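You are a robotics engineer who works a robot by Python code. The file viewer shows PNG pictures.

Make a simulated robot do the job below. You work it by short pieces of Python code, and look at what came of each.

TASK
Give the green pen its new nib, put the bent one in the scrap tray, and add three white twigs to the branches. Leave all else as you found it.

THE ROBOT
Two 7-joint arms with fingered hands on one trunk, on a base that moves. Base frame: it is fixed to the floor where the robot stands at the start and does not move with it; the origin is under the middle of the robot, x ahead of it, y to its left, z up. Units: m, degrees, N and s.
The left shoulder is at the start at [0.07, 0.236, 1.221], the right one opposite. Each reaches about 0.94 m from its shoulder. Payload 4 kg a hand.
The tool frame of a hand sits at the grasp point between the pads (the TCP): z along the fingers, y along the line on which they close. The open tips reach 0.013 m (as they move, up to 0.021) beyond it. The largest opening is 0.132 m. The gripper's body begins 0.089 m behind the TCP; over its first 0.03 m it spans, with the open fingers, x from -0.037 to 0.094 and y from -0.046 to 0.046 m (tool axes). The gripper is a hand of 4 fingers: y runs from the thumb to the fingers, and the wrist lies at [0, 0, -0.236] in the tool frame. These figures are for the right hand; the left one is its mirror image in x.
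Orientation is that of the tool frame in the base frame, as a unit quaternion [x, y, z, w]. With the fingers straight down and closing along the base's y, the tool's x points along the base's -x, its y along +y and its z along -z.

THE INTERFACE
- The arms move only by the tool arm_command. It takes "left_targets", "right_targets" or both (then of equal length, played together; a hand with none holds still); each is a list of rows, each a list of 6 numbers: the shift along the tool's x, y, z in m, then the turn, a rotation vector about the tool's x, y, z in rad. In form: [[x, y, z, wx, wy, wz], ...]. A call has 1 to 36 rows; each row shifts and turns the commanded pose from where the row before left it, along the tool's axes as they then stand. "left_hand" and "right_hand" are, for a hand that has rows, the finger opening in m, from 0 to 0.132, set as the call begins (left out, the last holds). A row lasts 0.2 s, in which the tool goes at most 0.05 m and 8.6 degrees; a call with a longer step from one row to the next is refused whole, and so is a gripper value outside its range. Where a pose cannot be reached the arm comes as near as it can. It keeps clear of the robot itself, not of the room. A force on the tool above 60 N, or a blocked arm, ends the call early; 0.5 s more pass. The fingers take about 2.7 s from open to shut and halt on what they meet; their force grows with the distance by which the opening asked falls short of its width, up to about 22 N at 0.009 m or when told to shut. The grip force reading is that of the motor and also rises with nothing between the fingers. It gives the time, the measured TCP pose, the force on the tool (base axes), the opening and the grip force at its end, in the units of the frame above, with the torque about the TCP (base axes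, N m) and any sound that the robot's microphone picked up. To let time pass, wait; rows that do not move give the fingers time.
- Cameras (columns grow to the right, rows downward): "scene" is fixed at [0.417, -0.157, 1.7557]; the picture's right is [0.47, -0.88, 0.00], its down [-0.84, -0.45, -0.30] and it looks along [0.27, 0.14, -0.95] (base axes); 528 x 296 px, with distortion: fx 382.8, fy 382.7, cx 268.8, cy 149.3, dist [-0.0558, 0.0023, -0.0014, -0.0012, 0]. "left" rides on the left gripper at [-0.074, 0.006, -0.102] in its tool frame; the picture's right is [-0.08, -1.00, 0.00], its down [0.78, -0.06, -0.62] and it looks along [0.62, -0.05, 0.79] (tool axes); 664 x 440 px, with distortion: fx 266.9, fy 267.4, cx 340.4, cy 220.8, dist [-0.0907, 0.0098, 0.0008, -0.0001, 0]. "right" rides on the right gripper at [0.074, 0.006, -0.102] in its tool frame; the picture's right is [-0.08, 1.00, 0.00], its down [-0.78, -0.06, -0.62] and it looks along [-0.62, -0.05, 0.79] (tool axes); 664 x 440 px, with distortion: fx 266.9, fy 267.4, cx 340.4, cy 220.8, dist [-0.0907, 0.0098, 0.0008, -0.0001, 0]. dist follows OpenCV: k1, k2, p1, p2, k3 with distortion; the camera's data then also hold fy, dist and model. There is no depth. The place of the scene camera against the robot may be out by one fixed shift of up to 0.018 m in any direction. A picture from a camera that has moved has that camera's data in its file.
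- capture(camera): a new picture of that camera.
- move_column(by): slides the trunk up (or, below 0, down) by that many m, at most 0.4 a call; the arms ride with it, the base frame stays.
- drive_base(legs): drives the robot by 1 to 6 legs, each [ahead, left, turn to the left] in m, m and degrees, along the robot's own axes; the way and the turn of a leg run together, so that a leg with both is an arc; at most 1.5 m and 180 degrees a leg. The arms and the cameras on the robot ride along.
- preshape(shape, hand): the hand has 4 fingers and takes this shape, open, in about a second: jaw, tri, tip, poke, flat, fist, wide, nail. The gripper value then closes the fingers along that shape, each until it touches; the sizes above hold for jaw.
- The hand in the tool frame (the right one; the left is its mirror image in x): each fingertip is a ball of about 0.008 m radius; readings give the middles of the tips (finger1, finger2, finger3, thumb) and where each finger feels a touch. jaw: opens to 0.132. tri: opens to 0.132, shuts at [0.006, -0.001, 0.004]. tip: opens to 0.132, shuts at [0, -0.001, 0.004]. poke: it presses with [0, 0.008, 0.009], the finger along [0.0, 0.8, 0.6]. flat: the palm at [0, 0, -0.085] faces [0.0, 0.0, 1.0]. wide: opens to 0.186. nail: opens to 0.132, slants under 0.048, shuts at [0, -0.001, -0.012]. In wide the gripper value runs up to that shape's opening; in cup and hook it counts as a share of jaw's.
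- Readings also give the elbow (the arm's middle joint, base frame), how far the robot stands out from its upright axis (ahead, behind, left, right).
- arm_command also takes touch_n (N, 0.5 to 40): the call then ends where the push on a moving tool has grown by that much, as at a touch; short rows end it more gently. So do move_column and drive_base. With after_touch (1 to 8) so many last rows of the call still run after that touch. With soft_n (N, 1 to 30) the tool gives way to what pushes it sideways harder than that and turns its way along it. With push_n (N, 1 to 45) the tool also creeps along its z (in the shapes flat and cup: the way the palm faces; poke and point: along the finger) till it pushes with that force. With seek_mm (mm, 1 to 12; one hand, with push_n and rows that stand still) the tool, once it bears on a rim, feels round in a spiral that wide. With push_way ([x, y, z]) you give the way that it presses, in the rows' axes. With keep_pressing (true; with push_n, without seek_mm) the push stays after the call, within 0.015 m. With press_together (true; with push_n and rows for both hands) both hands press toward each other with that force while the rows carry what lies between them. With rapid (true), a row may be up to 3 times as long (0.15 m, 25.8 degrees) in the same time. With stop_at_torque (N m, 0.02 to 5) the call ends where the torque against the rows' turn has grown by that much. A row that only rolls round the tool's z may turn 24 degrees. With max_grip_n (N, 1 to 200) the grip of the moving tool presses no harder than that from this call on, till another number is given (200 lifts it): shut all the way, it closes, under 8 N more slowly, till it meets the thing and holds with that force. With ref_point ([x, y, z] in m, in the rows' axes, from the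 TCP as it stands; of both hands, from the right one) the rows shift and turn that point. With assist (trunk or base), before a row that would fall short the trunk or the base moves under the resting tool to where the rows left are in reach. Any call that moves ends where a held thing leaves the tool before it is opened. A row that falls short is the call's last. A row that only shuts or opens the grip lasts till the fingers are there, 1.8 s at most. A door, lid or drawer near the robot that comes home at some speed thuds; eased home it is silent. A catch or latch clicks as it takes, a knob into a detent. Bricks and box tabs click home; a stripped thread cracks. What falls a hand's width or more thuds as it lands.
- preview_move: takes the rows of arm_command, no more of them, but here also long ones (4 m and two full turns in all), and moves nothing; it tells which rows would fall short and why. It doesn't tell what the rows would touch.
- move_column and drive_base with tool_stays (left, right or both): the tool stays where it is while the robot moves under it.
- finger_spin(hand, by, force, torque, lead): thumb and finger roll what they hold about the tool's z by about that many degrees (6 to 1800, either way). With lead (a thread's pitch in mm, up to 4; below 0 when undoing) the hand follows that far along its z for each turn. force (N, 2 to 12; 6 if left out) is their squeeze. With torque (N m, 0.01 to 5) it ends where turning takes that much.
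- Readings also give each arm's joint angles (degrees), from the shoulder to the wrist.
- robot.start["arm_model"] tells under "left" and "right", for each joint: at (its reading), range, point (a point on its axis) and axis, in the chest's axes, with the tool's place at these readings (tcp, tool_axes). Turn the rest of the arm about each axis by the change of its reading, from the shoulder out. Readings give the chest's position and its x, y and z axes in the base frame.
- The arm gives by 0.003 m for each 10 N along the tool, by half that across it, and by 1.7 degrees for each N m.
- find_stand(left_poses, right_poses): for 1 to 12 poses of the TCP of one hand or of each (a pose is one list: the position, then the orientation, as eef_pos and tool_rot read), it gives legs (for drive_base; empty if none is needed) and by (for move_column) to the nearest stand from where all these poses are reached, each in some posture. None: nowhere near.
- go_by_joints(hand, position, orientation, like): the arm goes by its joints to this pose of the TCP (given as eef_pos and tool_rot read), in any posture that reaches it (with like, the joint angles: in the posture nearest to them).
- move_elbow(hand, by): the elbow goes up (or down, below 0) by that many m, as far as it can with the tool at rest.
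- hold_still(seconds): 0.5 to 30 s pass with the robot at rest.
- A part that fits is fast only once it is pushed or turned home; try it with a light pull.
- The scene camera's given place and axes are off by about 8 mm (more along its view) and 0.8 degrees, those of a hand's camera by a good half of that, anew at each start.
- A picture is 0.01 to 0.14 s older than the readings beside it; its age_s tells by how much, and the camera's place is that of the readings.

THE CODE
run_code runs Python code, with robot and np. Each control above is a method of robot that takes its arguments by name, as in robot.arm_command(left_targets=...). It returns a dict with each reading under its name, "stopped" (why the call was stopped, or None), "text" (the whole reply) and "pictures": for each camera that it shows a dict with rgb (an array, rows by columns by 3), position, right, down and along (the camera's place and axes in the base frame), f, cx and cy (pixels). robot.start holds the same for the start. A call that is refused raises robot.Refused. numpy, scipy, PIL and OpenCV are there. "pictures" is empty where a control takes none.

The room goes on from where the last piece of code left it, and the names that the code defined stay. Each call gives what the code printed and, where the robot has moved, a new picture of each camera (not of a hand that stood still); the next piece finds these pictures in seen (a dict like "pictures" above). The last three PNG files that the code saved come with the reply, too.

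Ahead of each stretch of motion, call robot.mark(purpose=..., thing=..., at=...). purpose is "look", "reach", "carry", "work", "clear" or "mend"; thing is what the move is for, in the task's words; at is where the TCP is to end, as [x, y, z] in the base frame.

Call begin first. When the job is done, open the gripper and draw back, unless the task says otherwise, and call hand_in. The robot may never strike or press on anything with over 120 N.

Request:
begin()

```text
The code runs in /workdir/runs/start0.
time_s: 0.0
left_eef_pos: [0.4806, 0.0687, 0.9051]
left_tool_rot: [0.0, 1.0, 0.001, 0.0]
left_wrist_force: [0.1, 0.4, 0.0]
left_torque: [-0.01, 0.0, 0.01]
left_finger_gap: 0.1319
left_finger_force: 0.0
left_shape: jaw
left_fingertips: [[-0.0226, 0.0739, 0.0056], [-0.0005, 0.0742, 0.0045], [0.0231, 0.0735, 0.0051], [0.001, -0.0762, 0.0034]]
left_joint angles: [98.3, 22.4, -100.5, 105.7, -80.8, 5.2, -97.0]
left_elbow: [0.401, 0.3391, 1.2623]
right_eef_pos: [0.4791, -0.4715, 0.9367]
right_tool_rot: [0.0, 1.0, 0.0, -0.001]
right_wrist_force: [0.3, -0.9, 0.3]
right_torque: [0.0, 0.01, 0.02]
right_finger_gap: 0.1317
right_finger_force: 0.1
right_shape: jaw
right_fingertips: [[0.0228, 0.074, 0.0051], [0.0005, 0.074, 0.0049], [-0.0231, 0.0744, 0.0049], [-0.0003, -0.0755, 0.0043]]
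right_joint angles: [-33.9, 128.7, 10.3, 103.7, -53.4, 23.6, 37.1]
right_elbow: [0.22, -0.5039, 1.389]
trunk travel left (down, up): [-0.7, 0.24]
robot x, y, heading: [-0.001, -0.0004, -0.2]
stands out: [0.58, 0.288, 0.403, 0.585]
chest position: [0.0054, -0.0019, 1.2206]
chest axes: [[1.0, 0.0, -0.0035], [0.0, 1.0, 0.0013], [0.0035, -0.0013, 1.0]]
at 0 s; pictures: scene, right, left
```

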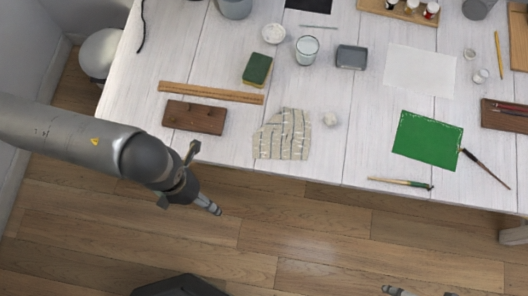

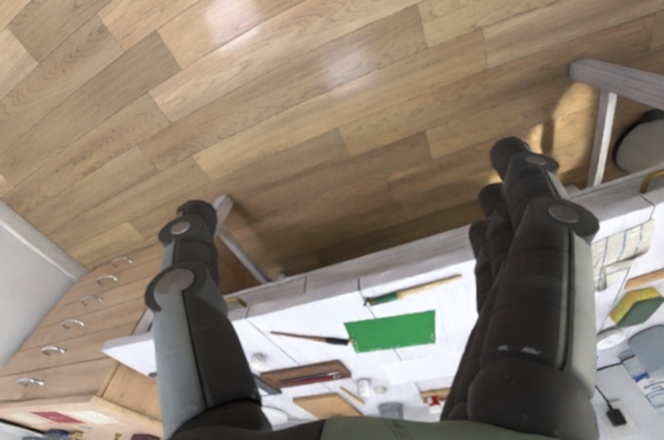

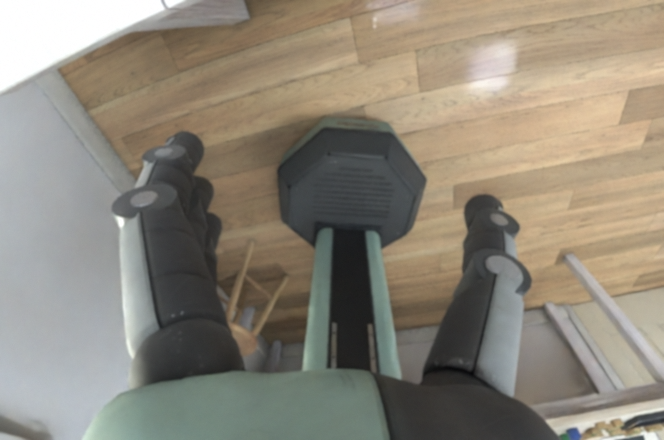

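```python
import cv2, numpy as np
from PIL import Image
print(robot.start.keys())
for k,v in robot.start.items():
    if k not in ('pictures','text'): print(k, v)
P=robot.start['pictures']
for k,v in P.items():
    print(k,{a:(b if a!='rgb' else b.shape) for a,b in v.items()})
def up(img,box,s,name):
    x0,y0,x1,y1=box
    im=Image.fromarray(img[y0:y1,x0:x1]).resize((int((x1-x0)*s),int((y1-y0)*s)),Image.BICUBIC)
    im.save(name)
up(P['scene']['rgb'],(0,0,528,296),3,'a.png')
up(P['scene']['rgb'],(330,0,528,220),6,'b.png')
up(P['right']['rgb'],(200,240,520,440),5,'c.png')
```

```text
dict_keys(['stopped', 'text', 'time_s', 'left_eef_pos', 'left_tool_rot', 'left_wrist_force', 'left_torque', 'left_finger_gap', 'left_finger_force', 'left_shape', 'left_fingertips', 'left_joint angles', 'left_elbow', 'right_eef_pos', 'right_tool_rot', 'right_wrist_force', 'right_torque', 'right_finger_gap', 'right_finger_force', 'right_shape', 'right_fingertips', 'right_joint angles', 'right_elbow', 'trunk travel left (down, up)', 'robot x, y, heading', 'stands out', 'chest position', 'chest axes', 'pictures', 'arm_model'])
stopped None
time_s 0.0
left_eef_pos [0.4806, 0.0687, 0.9051]
left_tool_rot [0.0, 1.0, 0.001, 0.0]
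left_wrist_force [0.1, 0.4, 0.0]
left_torque [-0.01, 0.0, 0.01]
left_finger_gap 0.1319
left_finger_force 0.0
left_shape jaw
left_fingertips [[-0.0226, 0.0739, 0.0056], [-0.0005, 0.0742, 0.0045], [0.0231, 0.0735, 0.0051], [0.001, -0.0762, 0.0034]]
left_joint angles [98.3, 22.4, -100.5, 105.7, -80.8, 5.2, -97.0]
left_elbow [0.401, 0.3391, 1.2623]
right_eef_pos [0.4791, -0.4715, 0.9367]
right_tool_rot [0.0, 1.0, 0.0, -0.001]
right_wrist_force [0.3, -0.9, 0.3]
right_torque [0.0, 0.01, 0.02]
right_finger_gap 0.1317
right_finger_force 0.1
right_shape jaw
right_fingertips [[0.0228, 0.074, 0.0051], [0.0005, 0.074, 0.0049], [-0.0231, 0.0744, 0.0049], [-0.0003, -0.0755, 0.0043]]
right_joint angles [-33.9, 128.7, 10.3, 103.7, -53.4, 23.6, 37.1]
right_elbow [0.22, -0.5039, 1.389]
trunk travel left (down, up) [-0.7, 0.24]
robot x, y, heading [-0.001, -0.0004, -0.2]
stands out [0.58, 0.288, 0.403, 0.585]
chest position [0.0054, -0.0019, 1.2206]
chest axes [[1.0, 0.0, -0.0035], [0.0, 1.0, 0.0013], [0.0035, -0.0013, 1.0]]
arm_model {'left': {'at': [98.29, 22.4, -100.55, 105.72, -80.8, 5.22, -96.95], 'range': [[-66.0, 170.0], [-23.0, 147.0], [-147.0, 147.0], [2.0, 144.0], [-84.0, 84.0], [-115.0, 115.0], [-172.0, 172.0]], 'point': [[0.0657, 0.1638, 0.0003], [0.0657, 0.2371, 0.0002], [0.161, 0.2768, 0.0144], [0.3958, 0.3409, 0.0435], [0.4646, 0.0706, 0.0027], [0.4722, 0.0714, -0.0754], [0.4726, 0.0713, -0.1304]], 'axis': [[0.0, -1.0, 0.0013], [-0.1476, 0.0013, 0.989], [-0.9144, -0.3812, -0.136], [0.0761, 0.168, -0.9828], [-0.9879, -0.1207, -0.0971], [-0.1211, 0.9926, -0.0024], [-0.0063, 0.0016, 1.0]], 'slides': [False, False, False, False, False, False, False], 'tcp': [0.4737, 0.071, -0.3118], 'tool_axes': [[-1.0, -0.0001, -0.0063], [-0.0001, 1.0, -0.0016], [0.0063, -0.0016, -1.0]]}, 'right':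 {'at': [-33.92, 128.75, 10.28, 103.71, -53.41, 23.59, 37.07], 'range': [[-66.0, 170.0], [-23.0, 147.0], [-147.0, 147.0], [2.0, 144.0], [-84.0, 84.0], [-115.0, 115.0], [-172.0, 172.0]], 'point': [[0.0657, -0.1607, 0.0007], [0.0657, -0.234, 0.0008], [0.1019, -0.3152, 0.0552], [0.2145, -0.5012, 0.1685], [0.4525, -0.4421, 0.0293], [0.4718, -0.4673, -0.0425], [0.4721, -0.4674, -0.0975]], 'axis': [[0.0, -1.0, 0.0013], [-0.8318, 0.0007, 0.5551], [0.3474, -0.7793, 0.5216], [0.2776, 0.6168, 0.7366], [0.5499, -0.7307, 0.4046], [0.798, 0.6026, 0.0038], [0.006, -0.0016, -1.0]], 'slides': [False, False, False, False, False, False, False], 'tcp': [0.4732, -0.4677, -0.2788], 'tool_axes': [[-1.0, 0.0001, -0.006], [0.0001, 1.0, -0.0016], [0.006, -0.0016, -1.0]]}}
scene {'position': array([ 0.417 , -0.157 ,  1.7557]), 'right': array([ 0.471 , -0.8821,  0.    ]), 'down': array([-0.8413, -0.4492, -0.3008]), 'along': array([ 0.2654,  0.1417, -0.9537]), 'f': 382.8, 'cx': 268.8, 'cy': 149.3, 'fy': 382.7, 'dist': array([-0.0558,  0.0023, -0.0014, -0.0012,  0.    ]), 'model': 'radial', 'age_s': 0.104, 'rgb': (296, 528, 3)}
right {'position': array([ 0.407 , -0.4638,  1.0383]), 'right': array([0.0771, 0.997 , 0.0013]), 'down': array([ 0.7856, -0.0615,  0.6156]), 'along': array([ 0.6139, -0.0465, -0.788 ]), 'f': 266.9, 'cx': 340.4, 'cy': 220.8, 'fy': 267.4, 'dist': array([-0.0907,  0.0098,  0.0008, -0.0001,  0.    ]), 'model': 'radial', 'age_s': 0.043, 'rgb': (440, 664, 3)}
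left {'position': array([0.5535, 0.0739, 1.0064]), 'right': array([ 0.0767, -0.9971, -0.0012]), 'down': array([-0.7851, -0.0612,  0.6163]), 'along': array([-0.6146, -0.0464, -0.7875]), 'f': 266.9, 'cx': 340.4, 'cy': 220.8, 'fy': 267.4, 'dist': array([-0.0907,  0.0098,  0.0008, -0.0001,  0.    ]), 'model': 'radial', 'age_s': 0.04, 'rgb': (440, 664, 3)}
at 0 s; pictures: a.png, b.png, c.png
```

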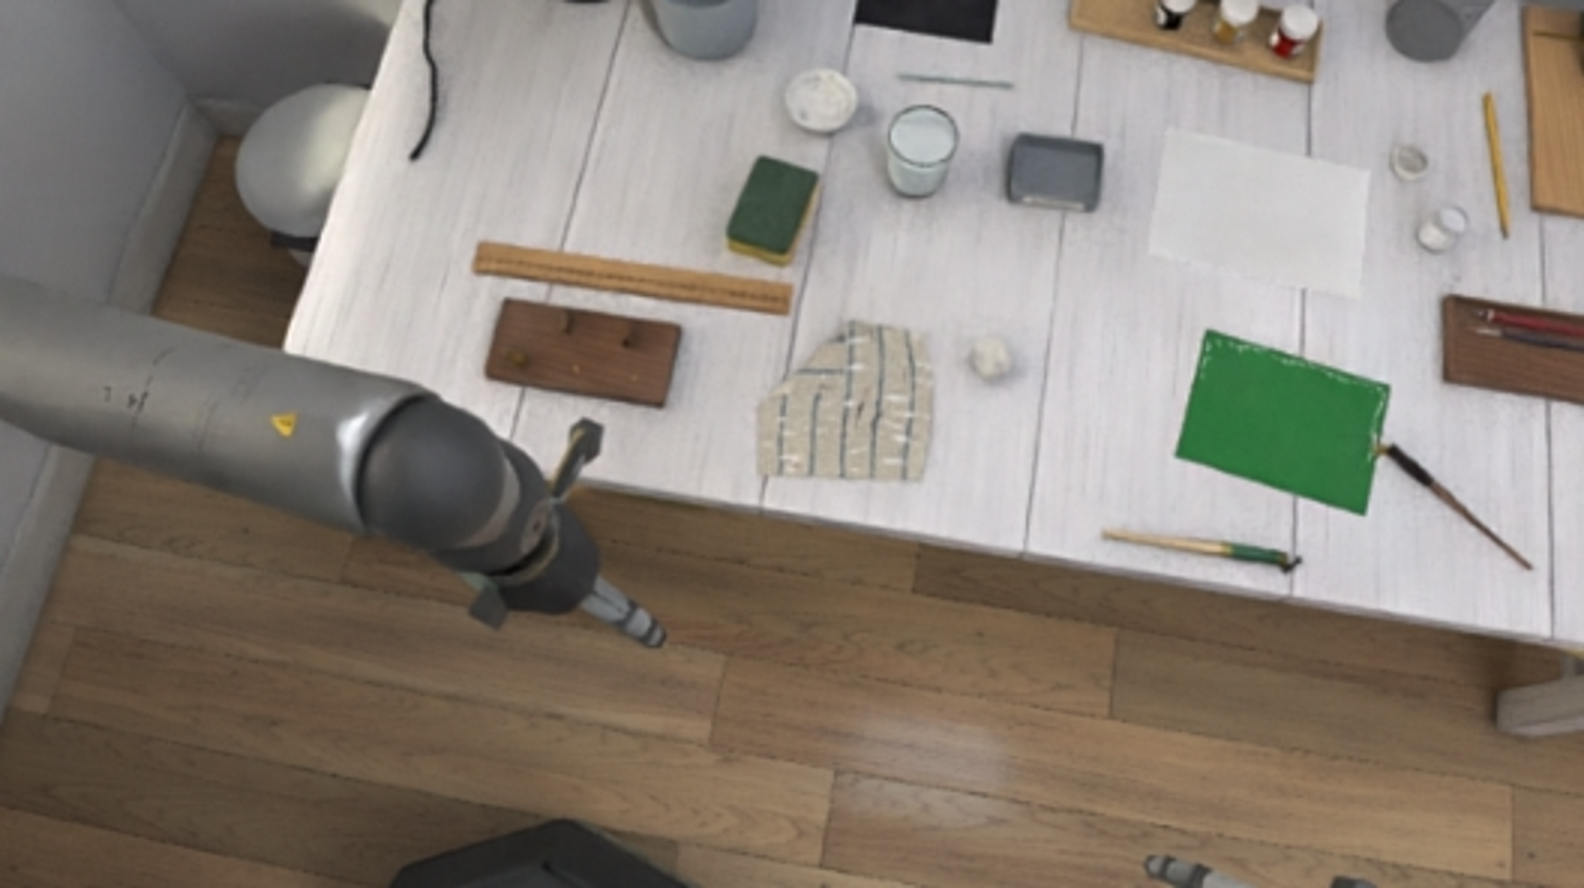

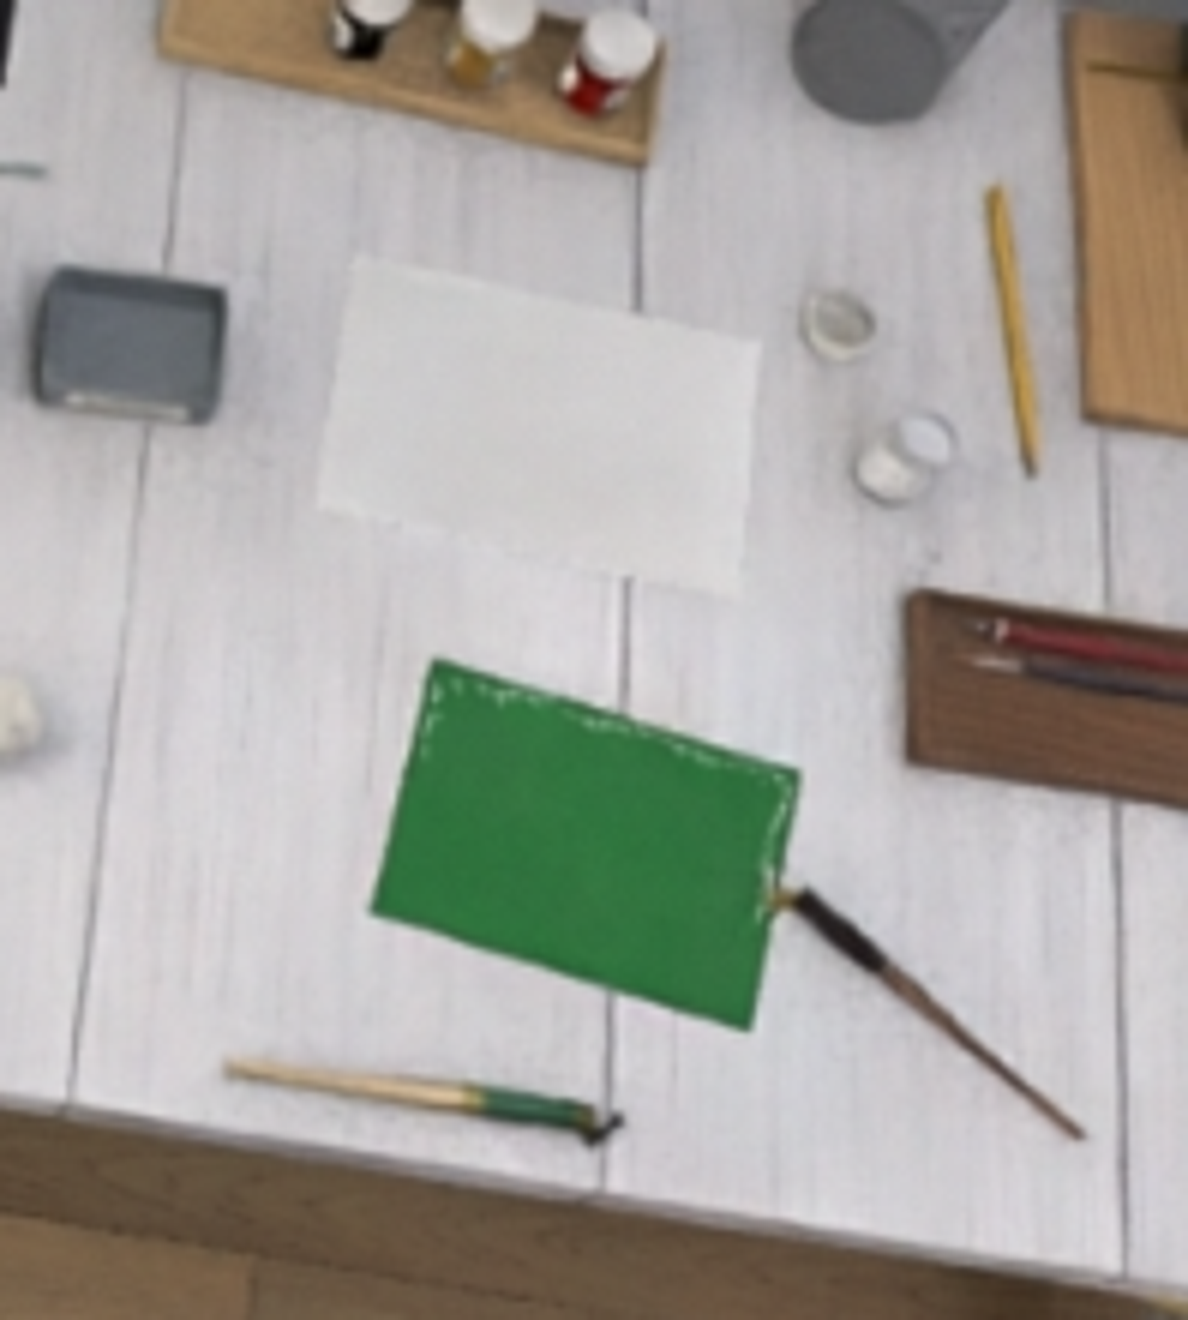

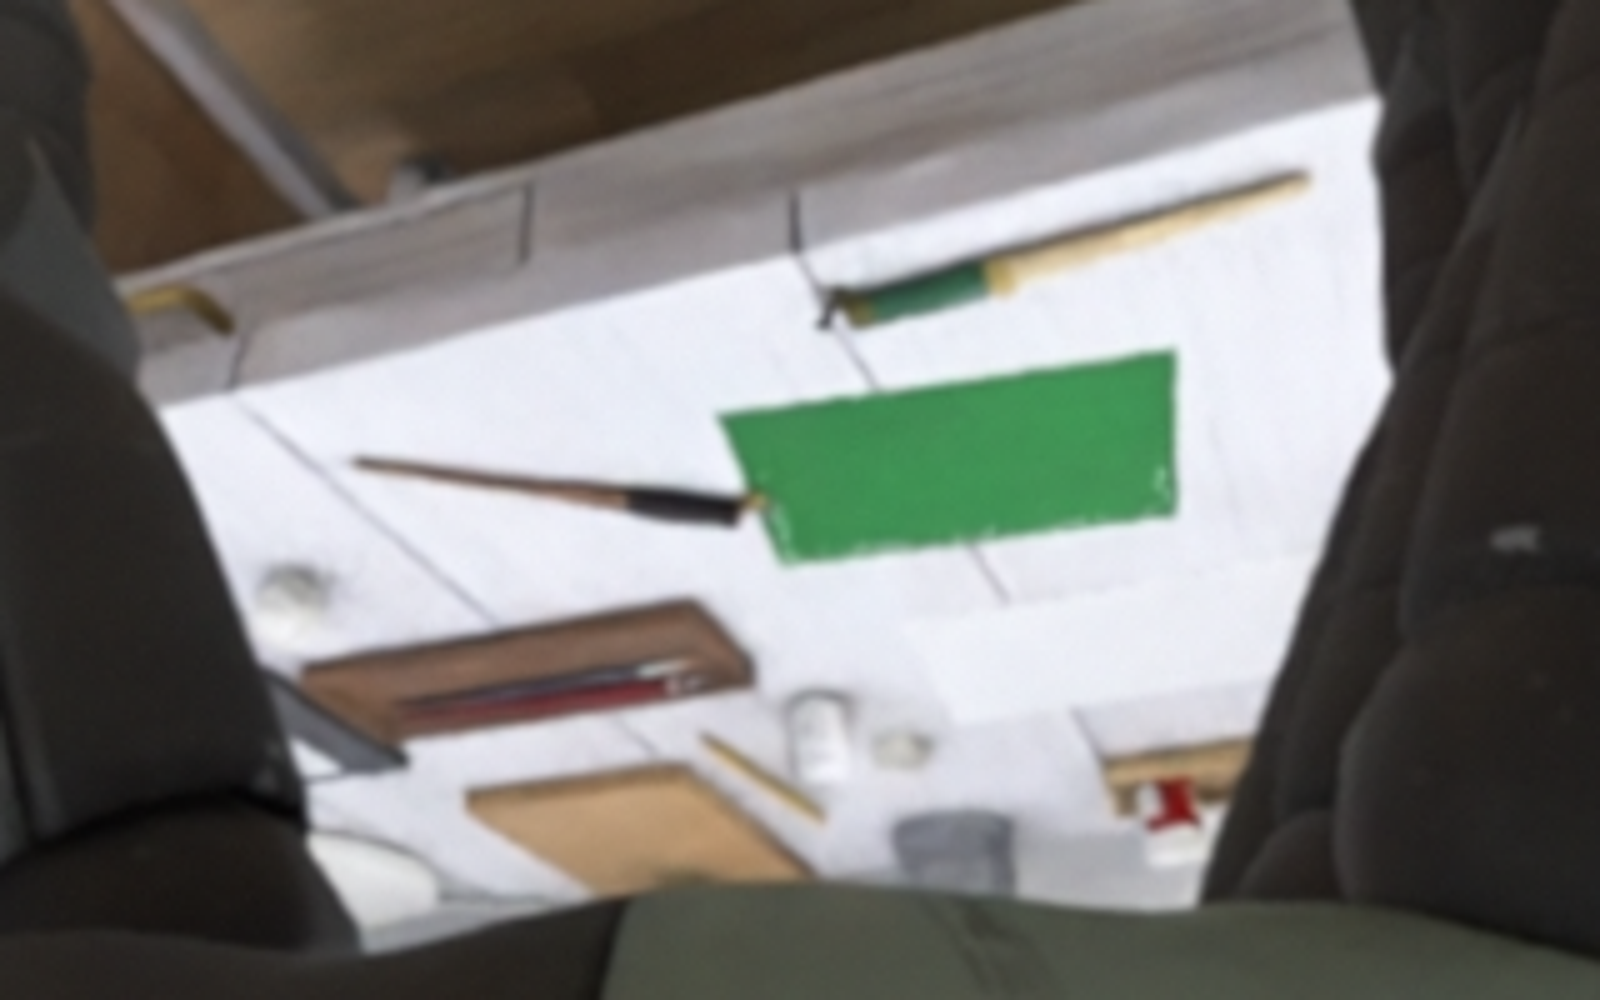

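```python
from scipy.spatial.transform import Rotation as Rot
def ray(c,u,v):
    K=np.array([[c['f'],0,c['cx']],[0,c.get('fy',c['f']),c['cy']],[0,0,1]])
    p=cv2.undistortPointsIter(np.array([[[u,v]]],float),K,np.array(c['dist'],float),None,None,(cv2.TERM_CRITERIA_COUNT|cv2.TERM_CRITERIA_EPS,100,1e-9))[0,0]
    d=p[0]*np.array(c['right'])+p[1]*np.array(c['down'])+np.array(c['along'])
    return np.array(c['position']),d/np.linalg.norm(d)
def onz(c,u,v,z):
    o,d=ray(c,u,v); return o+d*(z-o[2])/d[2]
def proj(c,p):
    K=np.array([[c['f'],0,c['cx']],[0,c.get('fy',c['f']),c['cy']],[0,0,1]])
    R=np.array([c['right'],c['down'],c['along']])
    q=(np.atleast_2d(p)-np.array(c['position']))@R.T
    return cv2.projectPoints(q,np.zeros(3),np.zeros(3),K,np.array(c['dist'],float))[0][:,0].squeeze()
def tri(obs):
    A=np.zeros((3,3));b=np.zeros(3);rs=[]
    for c,u,v in obs:
        o,d=ray(c,u,v);M=np.eye(3)-np.outer(d,d);A+=M;b+=M@o;rs.append((o,M))
    p=np.linalg.solve(A,b)
    return p,[float(np.linalg.norm(M@(p-o))) for o,M in rs]
S=P['scene'];Rr=P['right']
def sb(x,y): return (330+x/6-.5+1/12,y/6-.5+1/12)
def rc(x,y): return (200+x/5-.4,240+y/5-.4)
for n,a,b in [('card near right',(750,1030),(720,414)),('card far right',(800,772),(783,566)),('far left',(435,657),(1177,515)),('near left',(370,912),(1175,350)),('pen tail',(225,1070),(1308,178)),('pen2 tail',(1085,1137),(352,462))]:
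    print(n,tri([(S,*sb(*a)),(Rr,*rc(*b))]))
caps=[robot.capture(camera='scene')['pictures']['scene']['rgb'].astype(float) for i in range(8)]
print(np.std(caps,axis=0).mean())
m=np.mean(caps,axis=0).astype(np.uint8)
up(m,(150,85,240,145),14,'a.png')
up(m,(360,160,450,205),14,'b.png')
up(m,(250,0,390,80),10,'c.png')
```

```text
card near right (array([ 0.88171005, -0.49081977,  0.75137501]), [0.0033604163779035884, 0.0033604163779037983])
card far right (array([ 1.0135846 , -0.47026569,  0.75112725]), [0.004163950983952516, 0.004163950983952461])
far left (array([ 0.98739763, -0.29303667,  0.74931918]), [0.004983894068575442, 0.004983894068575498])
near left (array([ 0.85398444, -0.31462946,  0.74992007]), [0.005523102668602519, 0.005523102668602559])
pen tail (array([ 0.75439244, -0.28517214,  0.75149879]), [0.006422224058092495, 0.006422224058092665])
pen2 tail (array([ 0.90501905, -0.64511904,  0.75452181]), [0.0022055347645189775, 0.0022055347645189884])
0.6979587443188175
at 0 s; pictures: a.png, b.png, c.png
```

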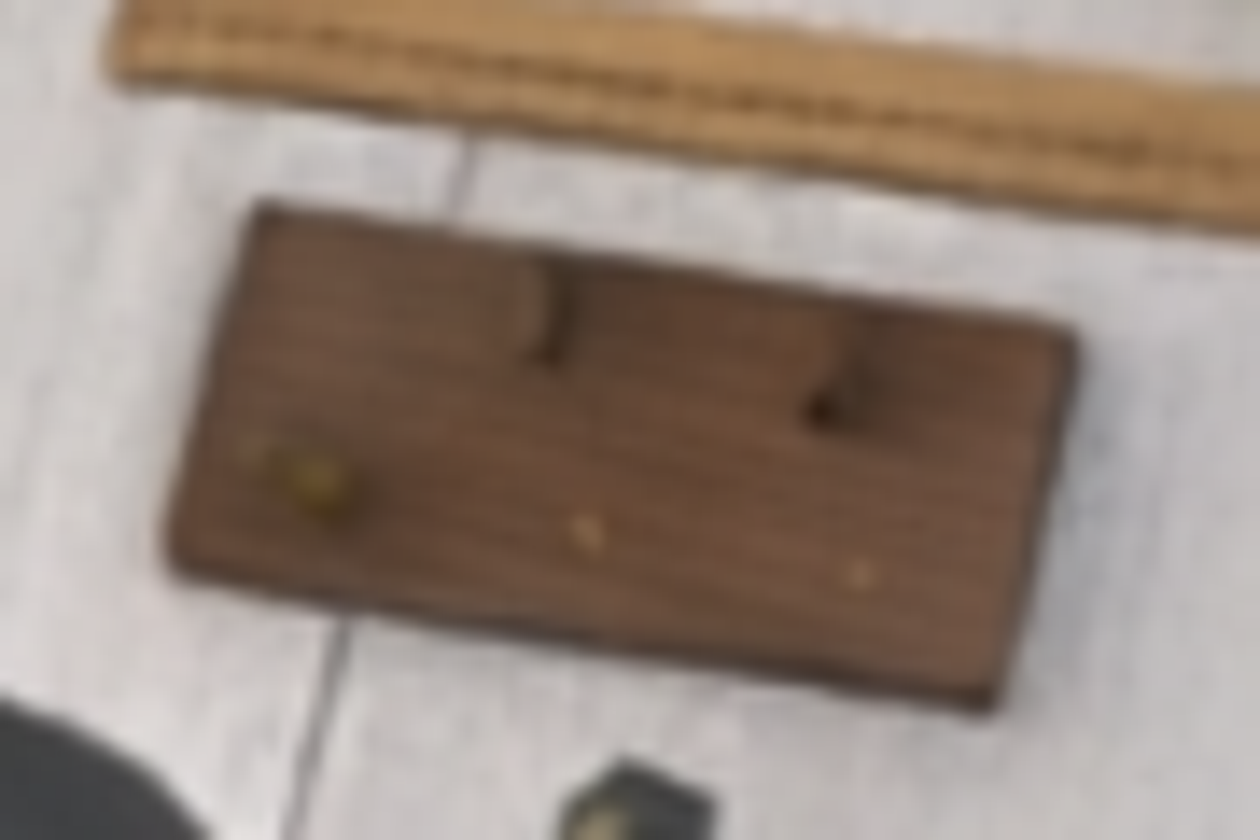

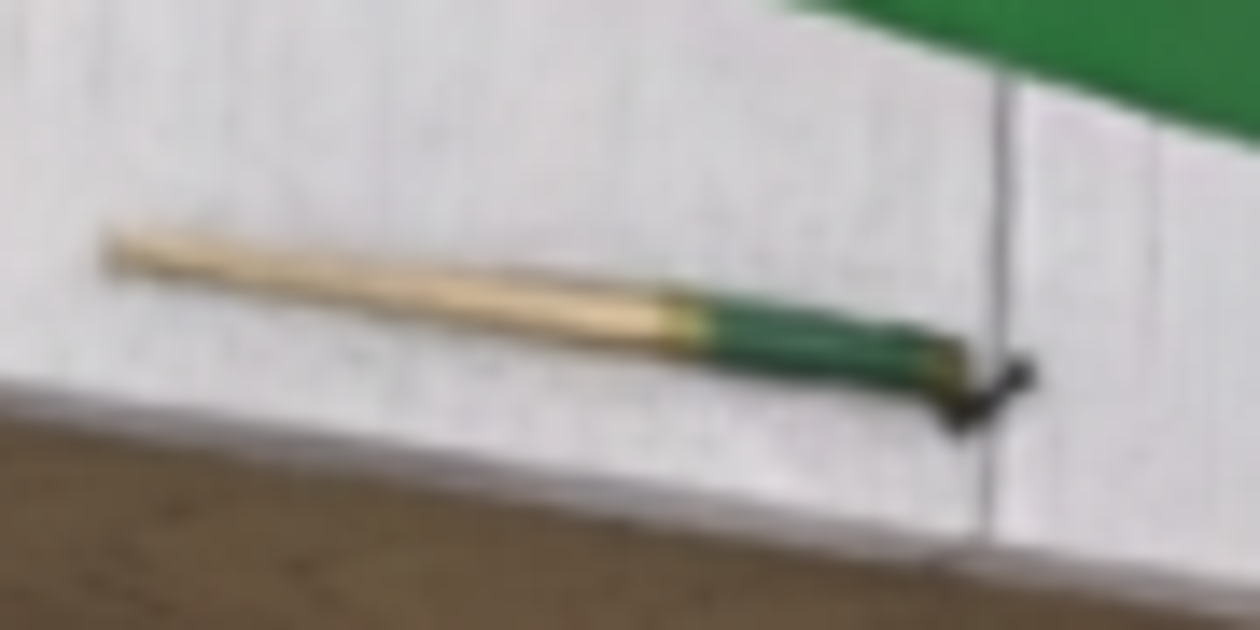

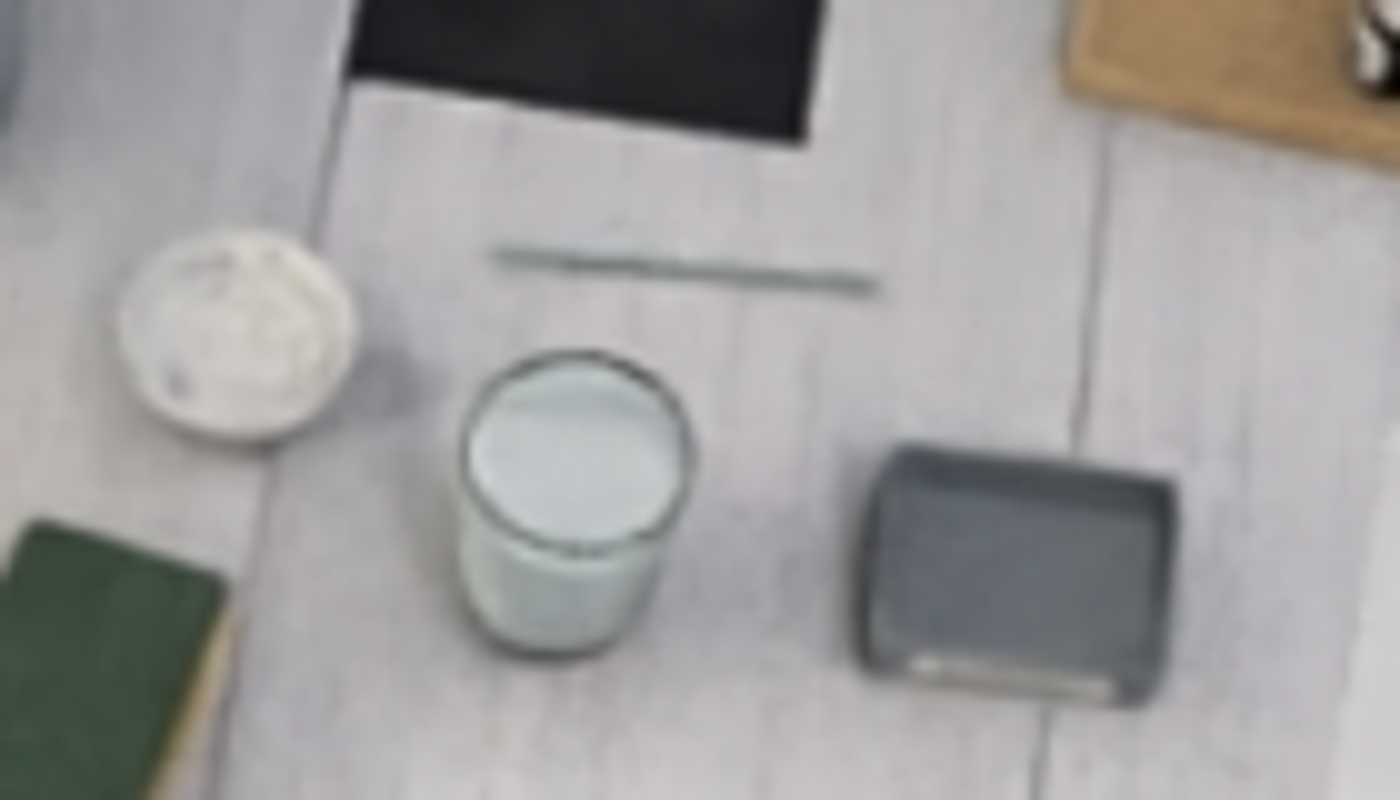

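```python
np.set_printoptions(precision=4,suppress=True)
def sa(x,y): return (x/3-1/3,y/3-1/3)
pts={'edgeL':(285,348,.75),'edgeL2':(765,505,.75),'edge':(1025,552,.75),'edgeR':(1550,637,.75),'block1':(503,297,.77),'block2':(682,324,.77),'block3':(663,405,.77),'block4':(485,375,.77),
'brass':(517,358,.77),'nibA':(567,330,.77),'nibB':(627,342,.77),'spotA':(576,369,.77),'spotB':(635,378,.77),'tray':(1055,172,.76),'ink':(1435,236,.75),'lid':(1410,162,.75),'glass':(916,175,.75),'cloth':(850,410,.75),'pen tail':(1103,535,.755),'pen front':(1286,561,.755),'nib':(1298,561,.755),'ball':(990,358,.76),'bowl':(820,100,.77),'sponge':(772,210,.77)}
for k,(x,y,z) in pts.items(): print(k,onz(S,*sa(x,y),z))
# top-down map
def topdown(c,img,x0,x1,y0,y1,z,res,ang=0,org=(0,0)):
    xs=np.arange(x1,x0,-res);ys=np.arange(y1,y0,-res)
    X,Y=np.meshgrid(xs,ys,indexing='ij')
    ca,sn=np.cos(np.radians(ang)),np.sin(np.radians(ang))
    W=np.stack([org[0]+ca*X-sn*Y,org[1]+sn*X+ca*Y,np.full_like(X,z)],-1).reshape(-1,3)
    R=np.array([c['right'],c['down'],c['along']]);q=(W-np.array(c['position']))@R.T
    a=q[:,0]/q[:,2];b=q[:,1]/q[:,2];r2=a*a+b*b;k1,k2,p1,p2,k3=c['dist']
    g=1+k1*r2+k2*r2*r2
    u=c['f']*(a*g+2*p1*a*b+p2*(r2+2*a*a))+c['cx'];v=c['fy']*(b*g+p1*(r2+2*b*b)+2*p2*a*b)+c['cy']
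    bad=(q[:,2]<=0)|(r2>4);u[bad]=-10
    return cv2.remap(img,u.reshape(X.shape).astype(np.float32),v.reshape(X.shape).astype(np.float32),cv2.INTER_CUBIC)
im=topdown(S,m,0.3,1.4,-0.8,0.8,.75,.001)
for x in np.arange(.3,1.41,.1): cv2.line(im,(0,int((1.4-x)*1000)),(1600,int((1.4-x)*1000)),(255,0,0),1);cv2.putText(im,'%.1f'%x,(0,int((1.4-x)*1000)),0,.6,(255,255,0),2)
for y in np.arange(-.8,.81,.1): cv2.line(im,(int((.8-y)*1000),0),(int((.8-y)*1000),1100),(255,0,0),1);cv2.putText(im,'%.1f'%y,(int((.8-y)*1000),1090),0,.6,(255,255,0),2)
Image.fromarray(im).save('a.png')
```

```text
edgeL [0.5509 0.4796 0.75  ]
edgeL2 [0.6319 0.0012 0.75  ]
edge [ 0.7032 -0.2252  0.75  ]
edgeR [ 0.8541 -0.6792  0.75  ]
block1 [0.6886 0.3133 0.77  ]
block2 [0.744  0.1501 0.77  ]
block3 [0.6663 0.1253 0.77  ]
block4 [0.6143 0.2852 0.77  ]
brass [0.6425 0.2681 0.77  ]
nibA [0.6883 0.2419 0.77  ]
nibB [0.7042 0.1862 0.77  ]
spotA [0.6589 0.2139 0.77  ]
spotB [0.677  0.1613 0.77  ]
tray [ 1.0631 -0.0901  0.76  ]
ink [ 1.1873 -0.455   0.75  ]
lid [ 1.2561 -0.4054  0.75  ]
glass [1.0003 0.0317 0.75  ]
cloth [ 0.7489 -0.0246  0.75  ]
pen tail [ 0.7488 -0.2804  0.755 ]
pen front [ 0.8044 -0.4368  0.755 ]
nib [ 0.8096 -0.4465  0.755 ]
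ball [ 0.853  -0.1176  0.76  ]
bowl [1.02   0.1505 0.77  ]
sponge [0.8885 0.1334 0.77  ]
at 0 s; pictures: a.png
```

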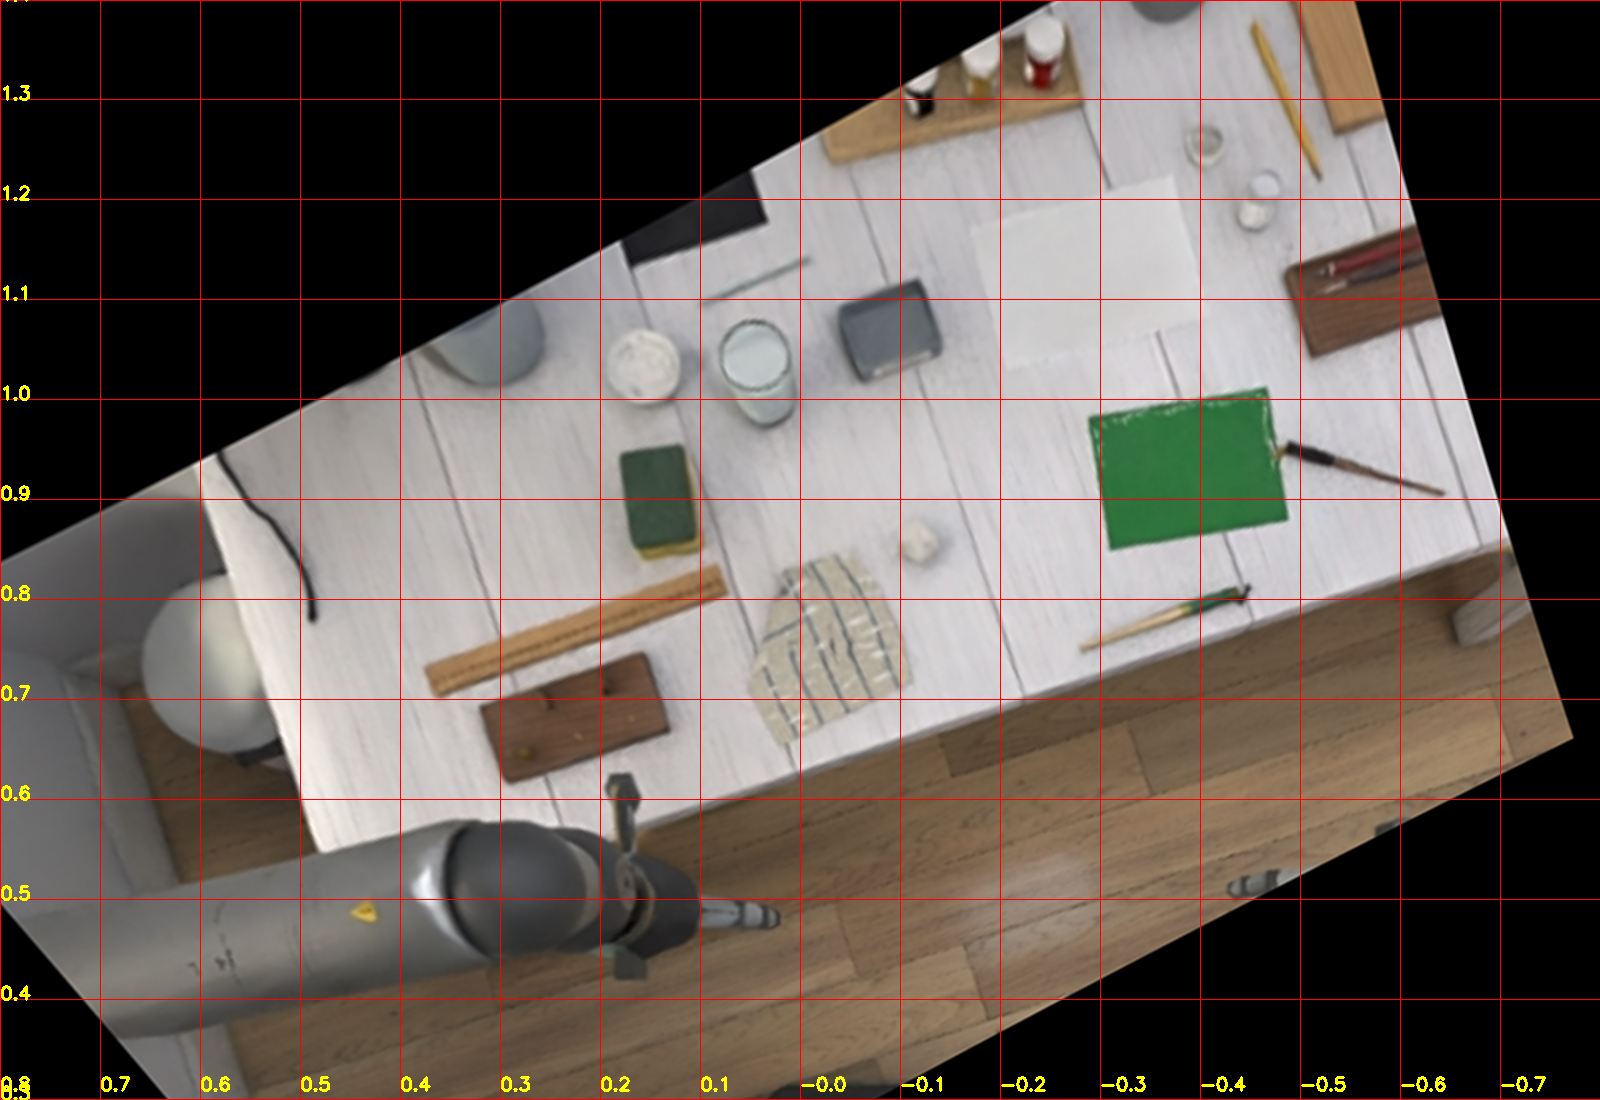

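```python
TH=np.radians(18.0)
N=np.array([np.cos(TH),np.sin(TH),0]);T=np.array([-np.sin(TH),np.cos(TH),0]);Z=np.array([0,0,1.])
DM=np.array([N,T,Z]).T
def W(n,t,z): return DM@np.array([n,t,z],float)
def D(p): return DM.T@np.array(p,float)
for k,(x,y,z) in pts.items(): print(k,D(onz(S,*sa(x,y),z)))
S0=dict(S);S0['rgb']=m
goal=W(0.27,-0.42,0);print(goal)
al=Rot.from_euler('z',-9,degrees=True).apply(goal)*1.004
robot.mark(purpose='reach',thing='green pen',at=list(W(0.75,-0.89,0.937)))
r=robot.drive_base(legs=[[float(al[0]),float(al[1]),18.2]])
print(r['text'])
```

```text
edgeL [0.6721 0.2859 0.75  ]
edgeL2 [ 0.6013 -0.1941  0.75  ]
edge [ 0.5992 -0.4315  0.75  ]
edgeR [ 0.6024 -0.9099  0.75  ]
block1 [0.7517 0.0851 0.77  ]
block2 [ 0.754  -0.0871  0.77  ]
block3 [ 0.6724 -0.0867  0.77  ]
block4 [0.6723 0.0814 0.77  ]
brass [0.6939 0.0564 0.77  ]
nibA [0.7293 0.0174 0.77  ]
nibB [ 0.7273 -0.0406  0.77  ]
spotA [ 0.6928 -0.0002  0.77  ]
spotB [ 0.6937 -0.0558  0.77  ]
tray [ 0.9832 -0.4142  0.76  ]
ink [ 0.9886 -0.7996  0.75  ]
lid [ 1.0694 -0.7737  0.75  ]
glass [ 0.9611 -0.279   0.75  ]
cloth [ 0.7046 -0.2548  0.75  ]
pen tail [ 0.6255 -0.4981  0.755 ]
pen front [ 0.6301 -0.664   0.755 ]
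nib [ 0.632  -0.6748  0.755 ]
ball [ 0.7749 -0.3755  0.76  ]
bowl [ 1.0166 -0.172   0.77  ]
sponge [ 0.8862 -0.1477  0.77  ]
[ 0.3866 -0.316   0.    ]
time_s: 3.4
left_eef_pos: [0.8218, -0.0952, 0.9052]
left_tool_rot: [-0.16, 0.987, 0.001, -0.002]
left_wrist_force: [-0.1, -0.2, 0.3]
left_torque: [-0.01, -0.02, -0.01]
left_finger_gap: 0.1319
left_finger_force: 0.0
left_shape: jaw
left_fingertips: [[-0.0226, 0.0739, 0.0056], [-0.0005, 0.0742, 0.0045], [0.0231, 0.0735, 0.0051], [0.001, -0.0762, 0.0034]]
left_joint angles: [98.3, 22.3, -100.6, 105.5, -80.9, 5.3, -97.0]
left_elbow: [0.664, 0.135, 1.263]
right_eef_pos: [0.9898, -0.6089, 0.9364]
right_tool_rot: [-0.158, 0.987, 0.002, -0.002]
right_wrist_force: [-0.3, 0.3, 0.3]
right_torque: [0.02, 0.01, -0.01]
right_finger_gap: 0.1317
right_finger_force: 0.1
right_shape: jaw
right_fingertips: [[0.0228, 0.074, 0.0051], [0.0005, 0.074, 0.0049], [-0.0231, 0.0744, 0.0049], [-0.0003, -0.0755, 0.0043]]
right_joint angles: [-33.9, 128.8, 10.3, 103.7, -53.4, 23.7, 37.0]
right_elbow: [0.7535, -0.7188, 1.388]
trunk travel left (down, up): [-0.7, 0.24]
robot x, y, heading: [0.388, -0.313, 18.5]
stands out: [0.581, 0.288, 0.402, 0.586]
chest position: [0.3921, -0.3116, 1.2205]
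chest axes: [[0.9496, 0.3135, -0.0041], [-0.3135, 0.9496, 0.0018], [0.0044, -0.0004, 1.0]]
at 3 s; pictures: scene, right, left
```

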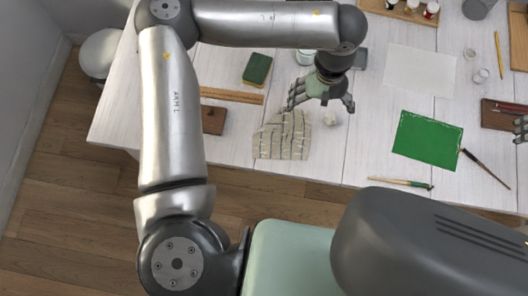

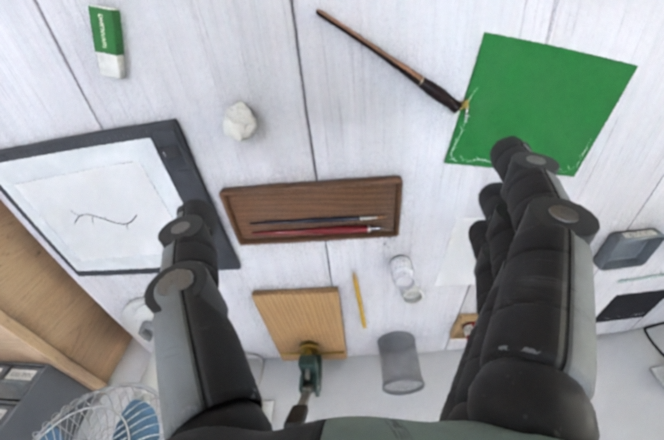

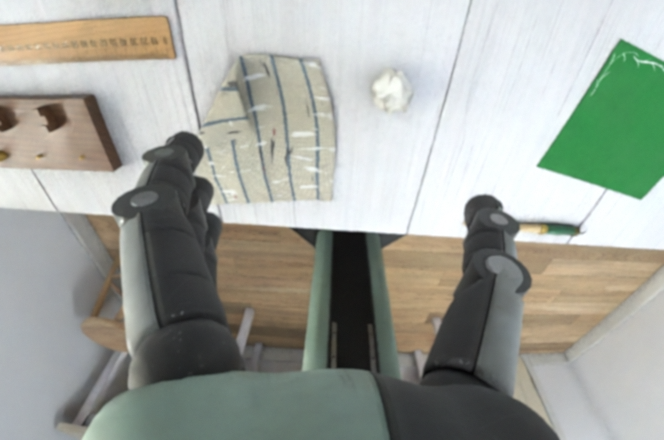

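```python
def avg(cam,n=5):
    cs=[robot.capture(camera=cam)['pictures'][cam] for i in range(n)]
    c=dict(cs[-1]);c['rgb']=np.mean([x['rgb'].astype(float) for x in cs],axis=0).round().astype(np.uint8);return c
L1=avg('left');R1=avg('right')
up(L1['rgb'],(0,80,140,190),10,'a.png')
up(R1['rgb'],(380,20,650,320),4,'b.png')
Image.fromarray(topdown(R1,R1['rgb'],0.6,1.4,-1.5,-0.2,.75,.0008,18)).save('c.png')
```

```text
at 3 s; pictures: a.png, b.png, c.png
```

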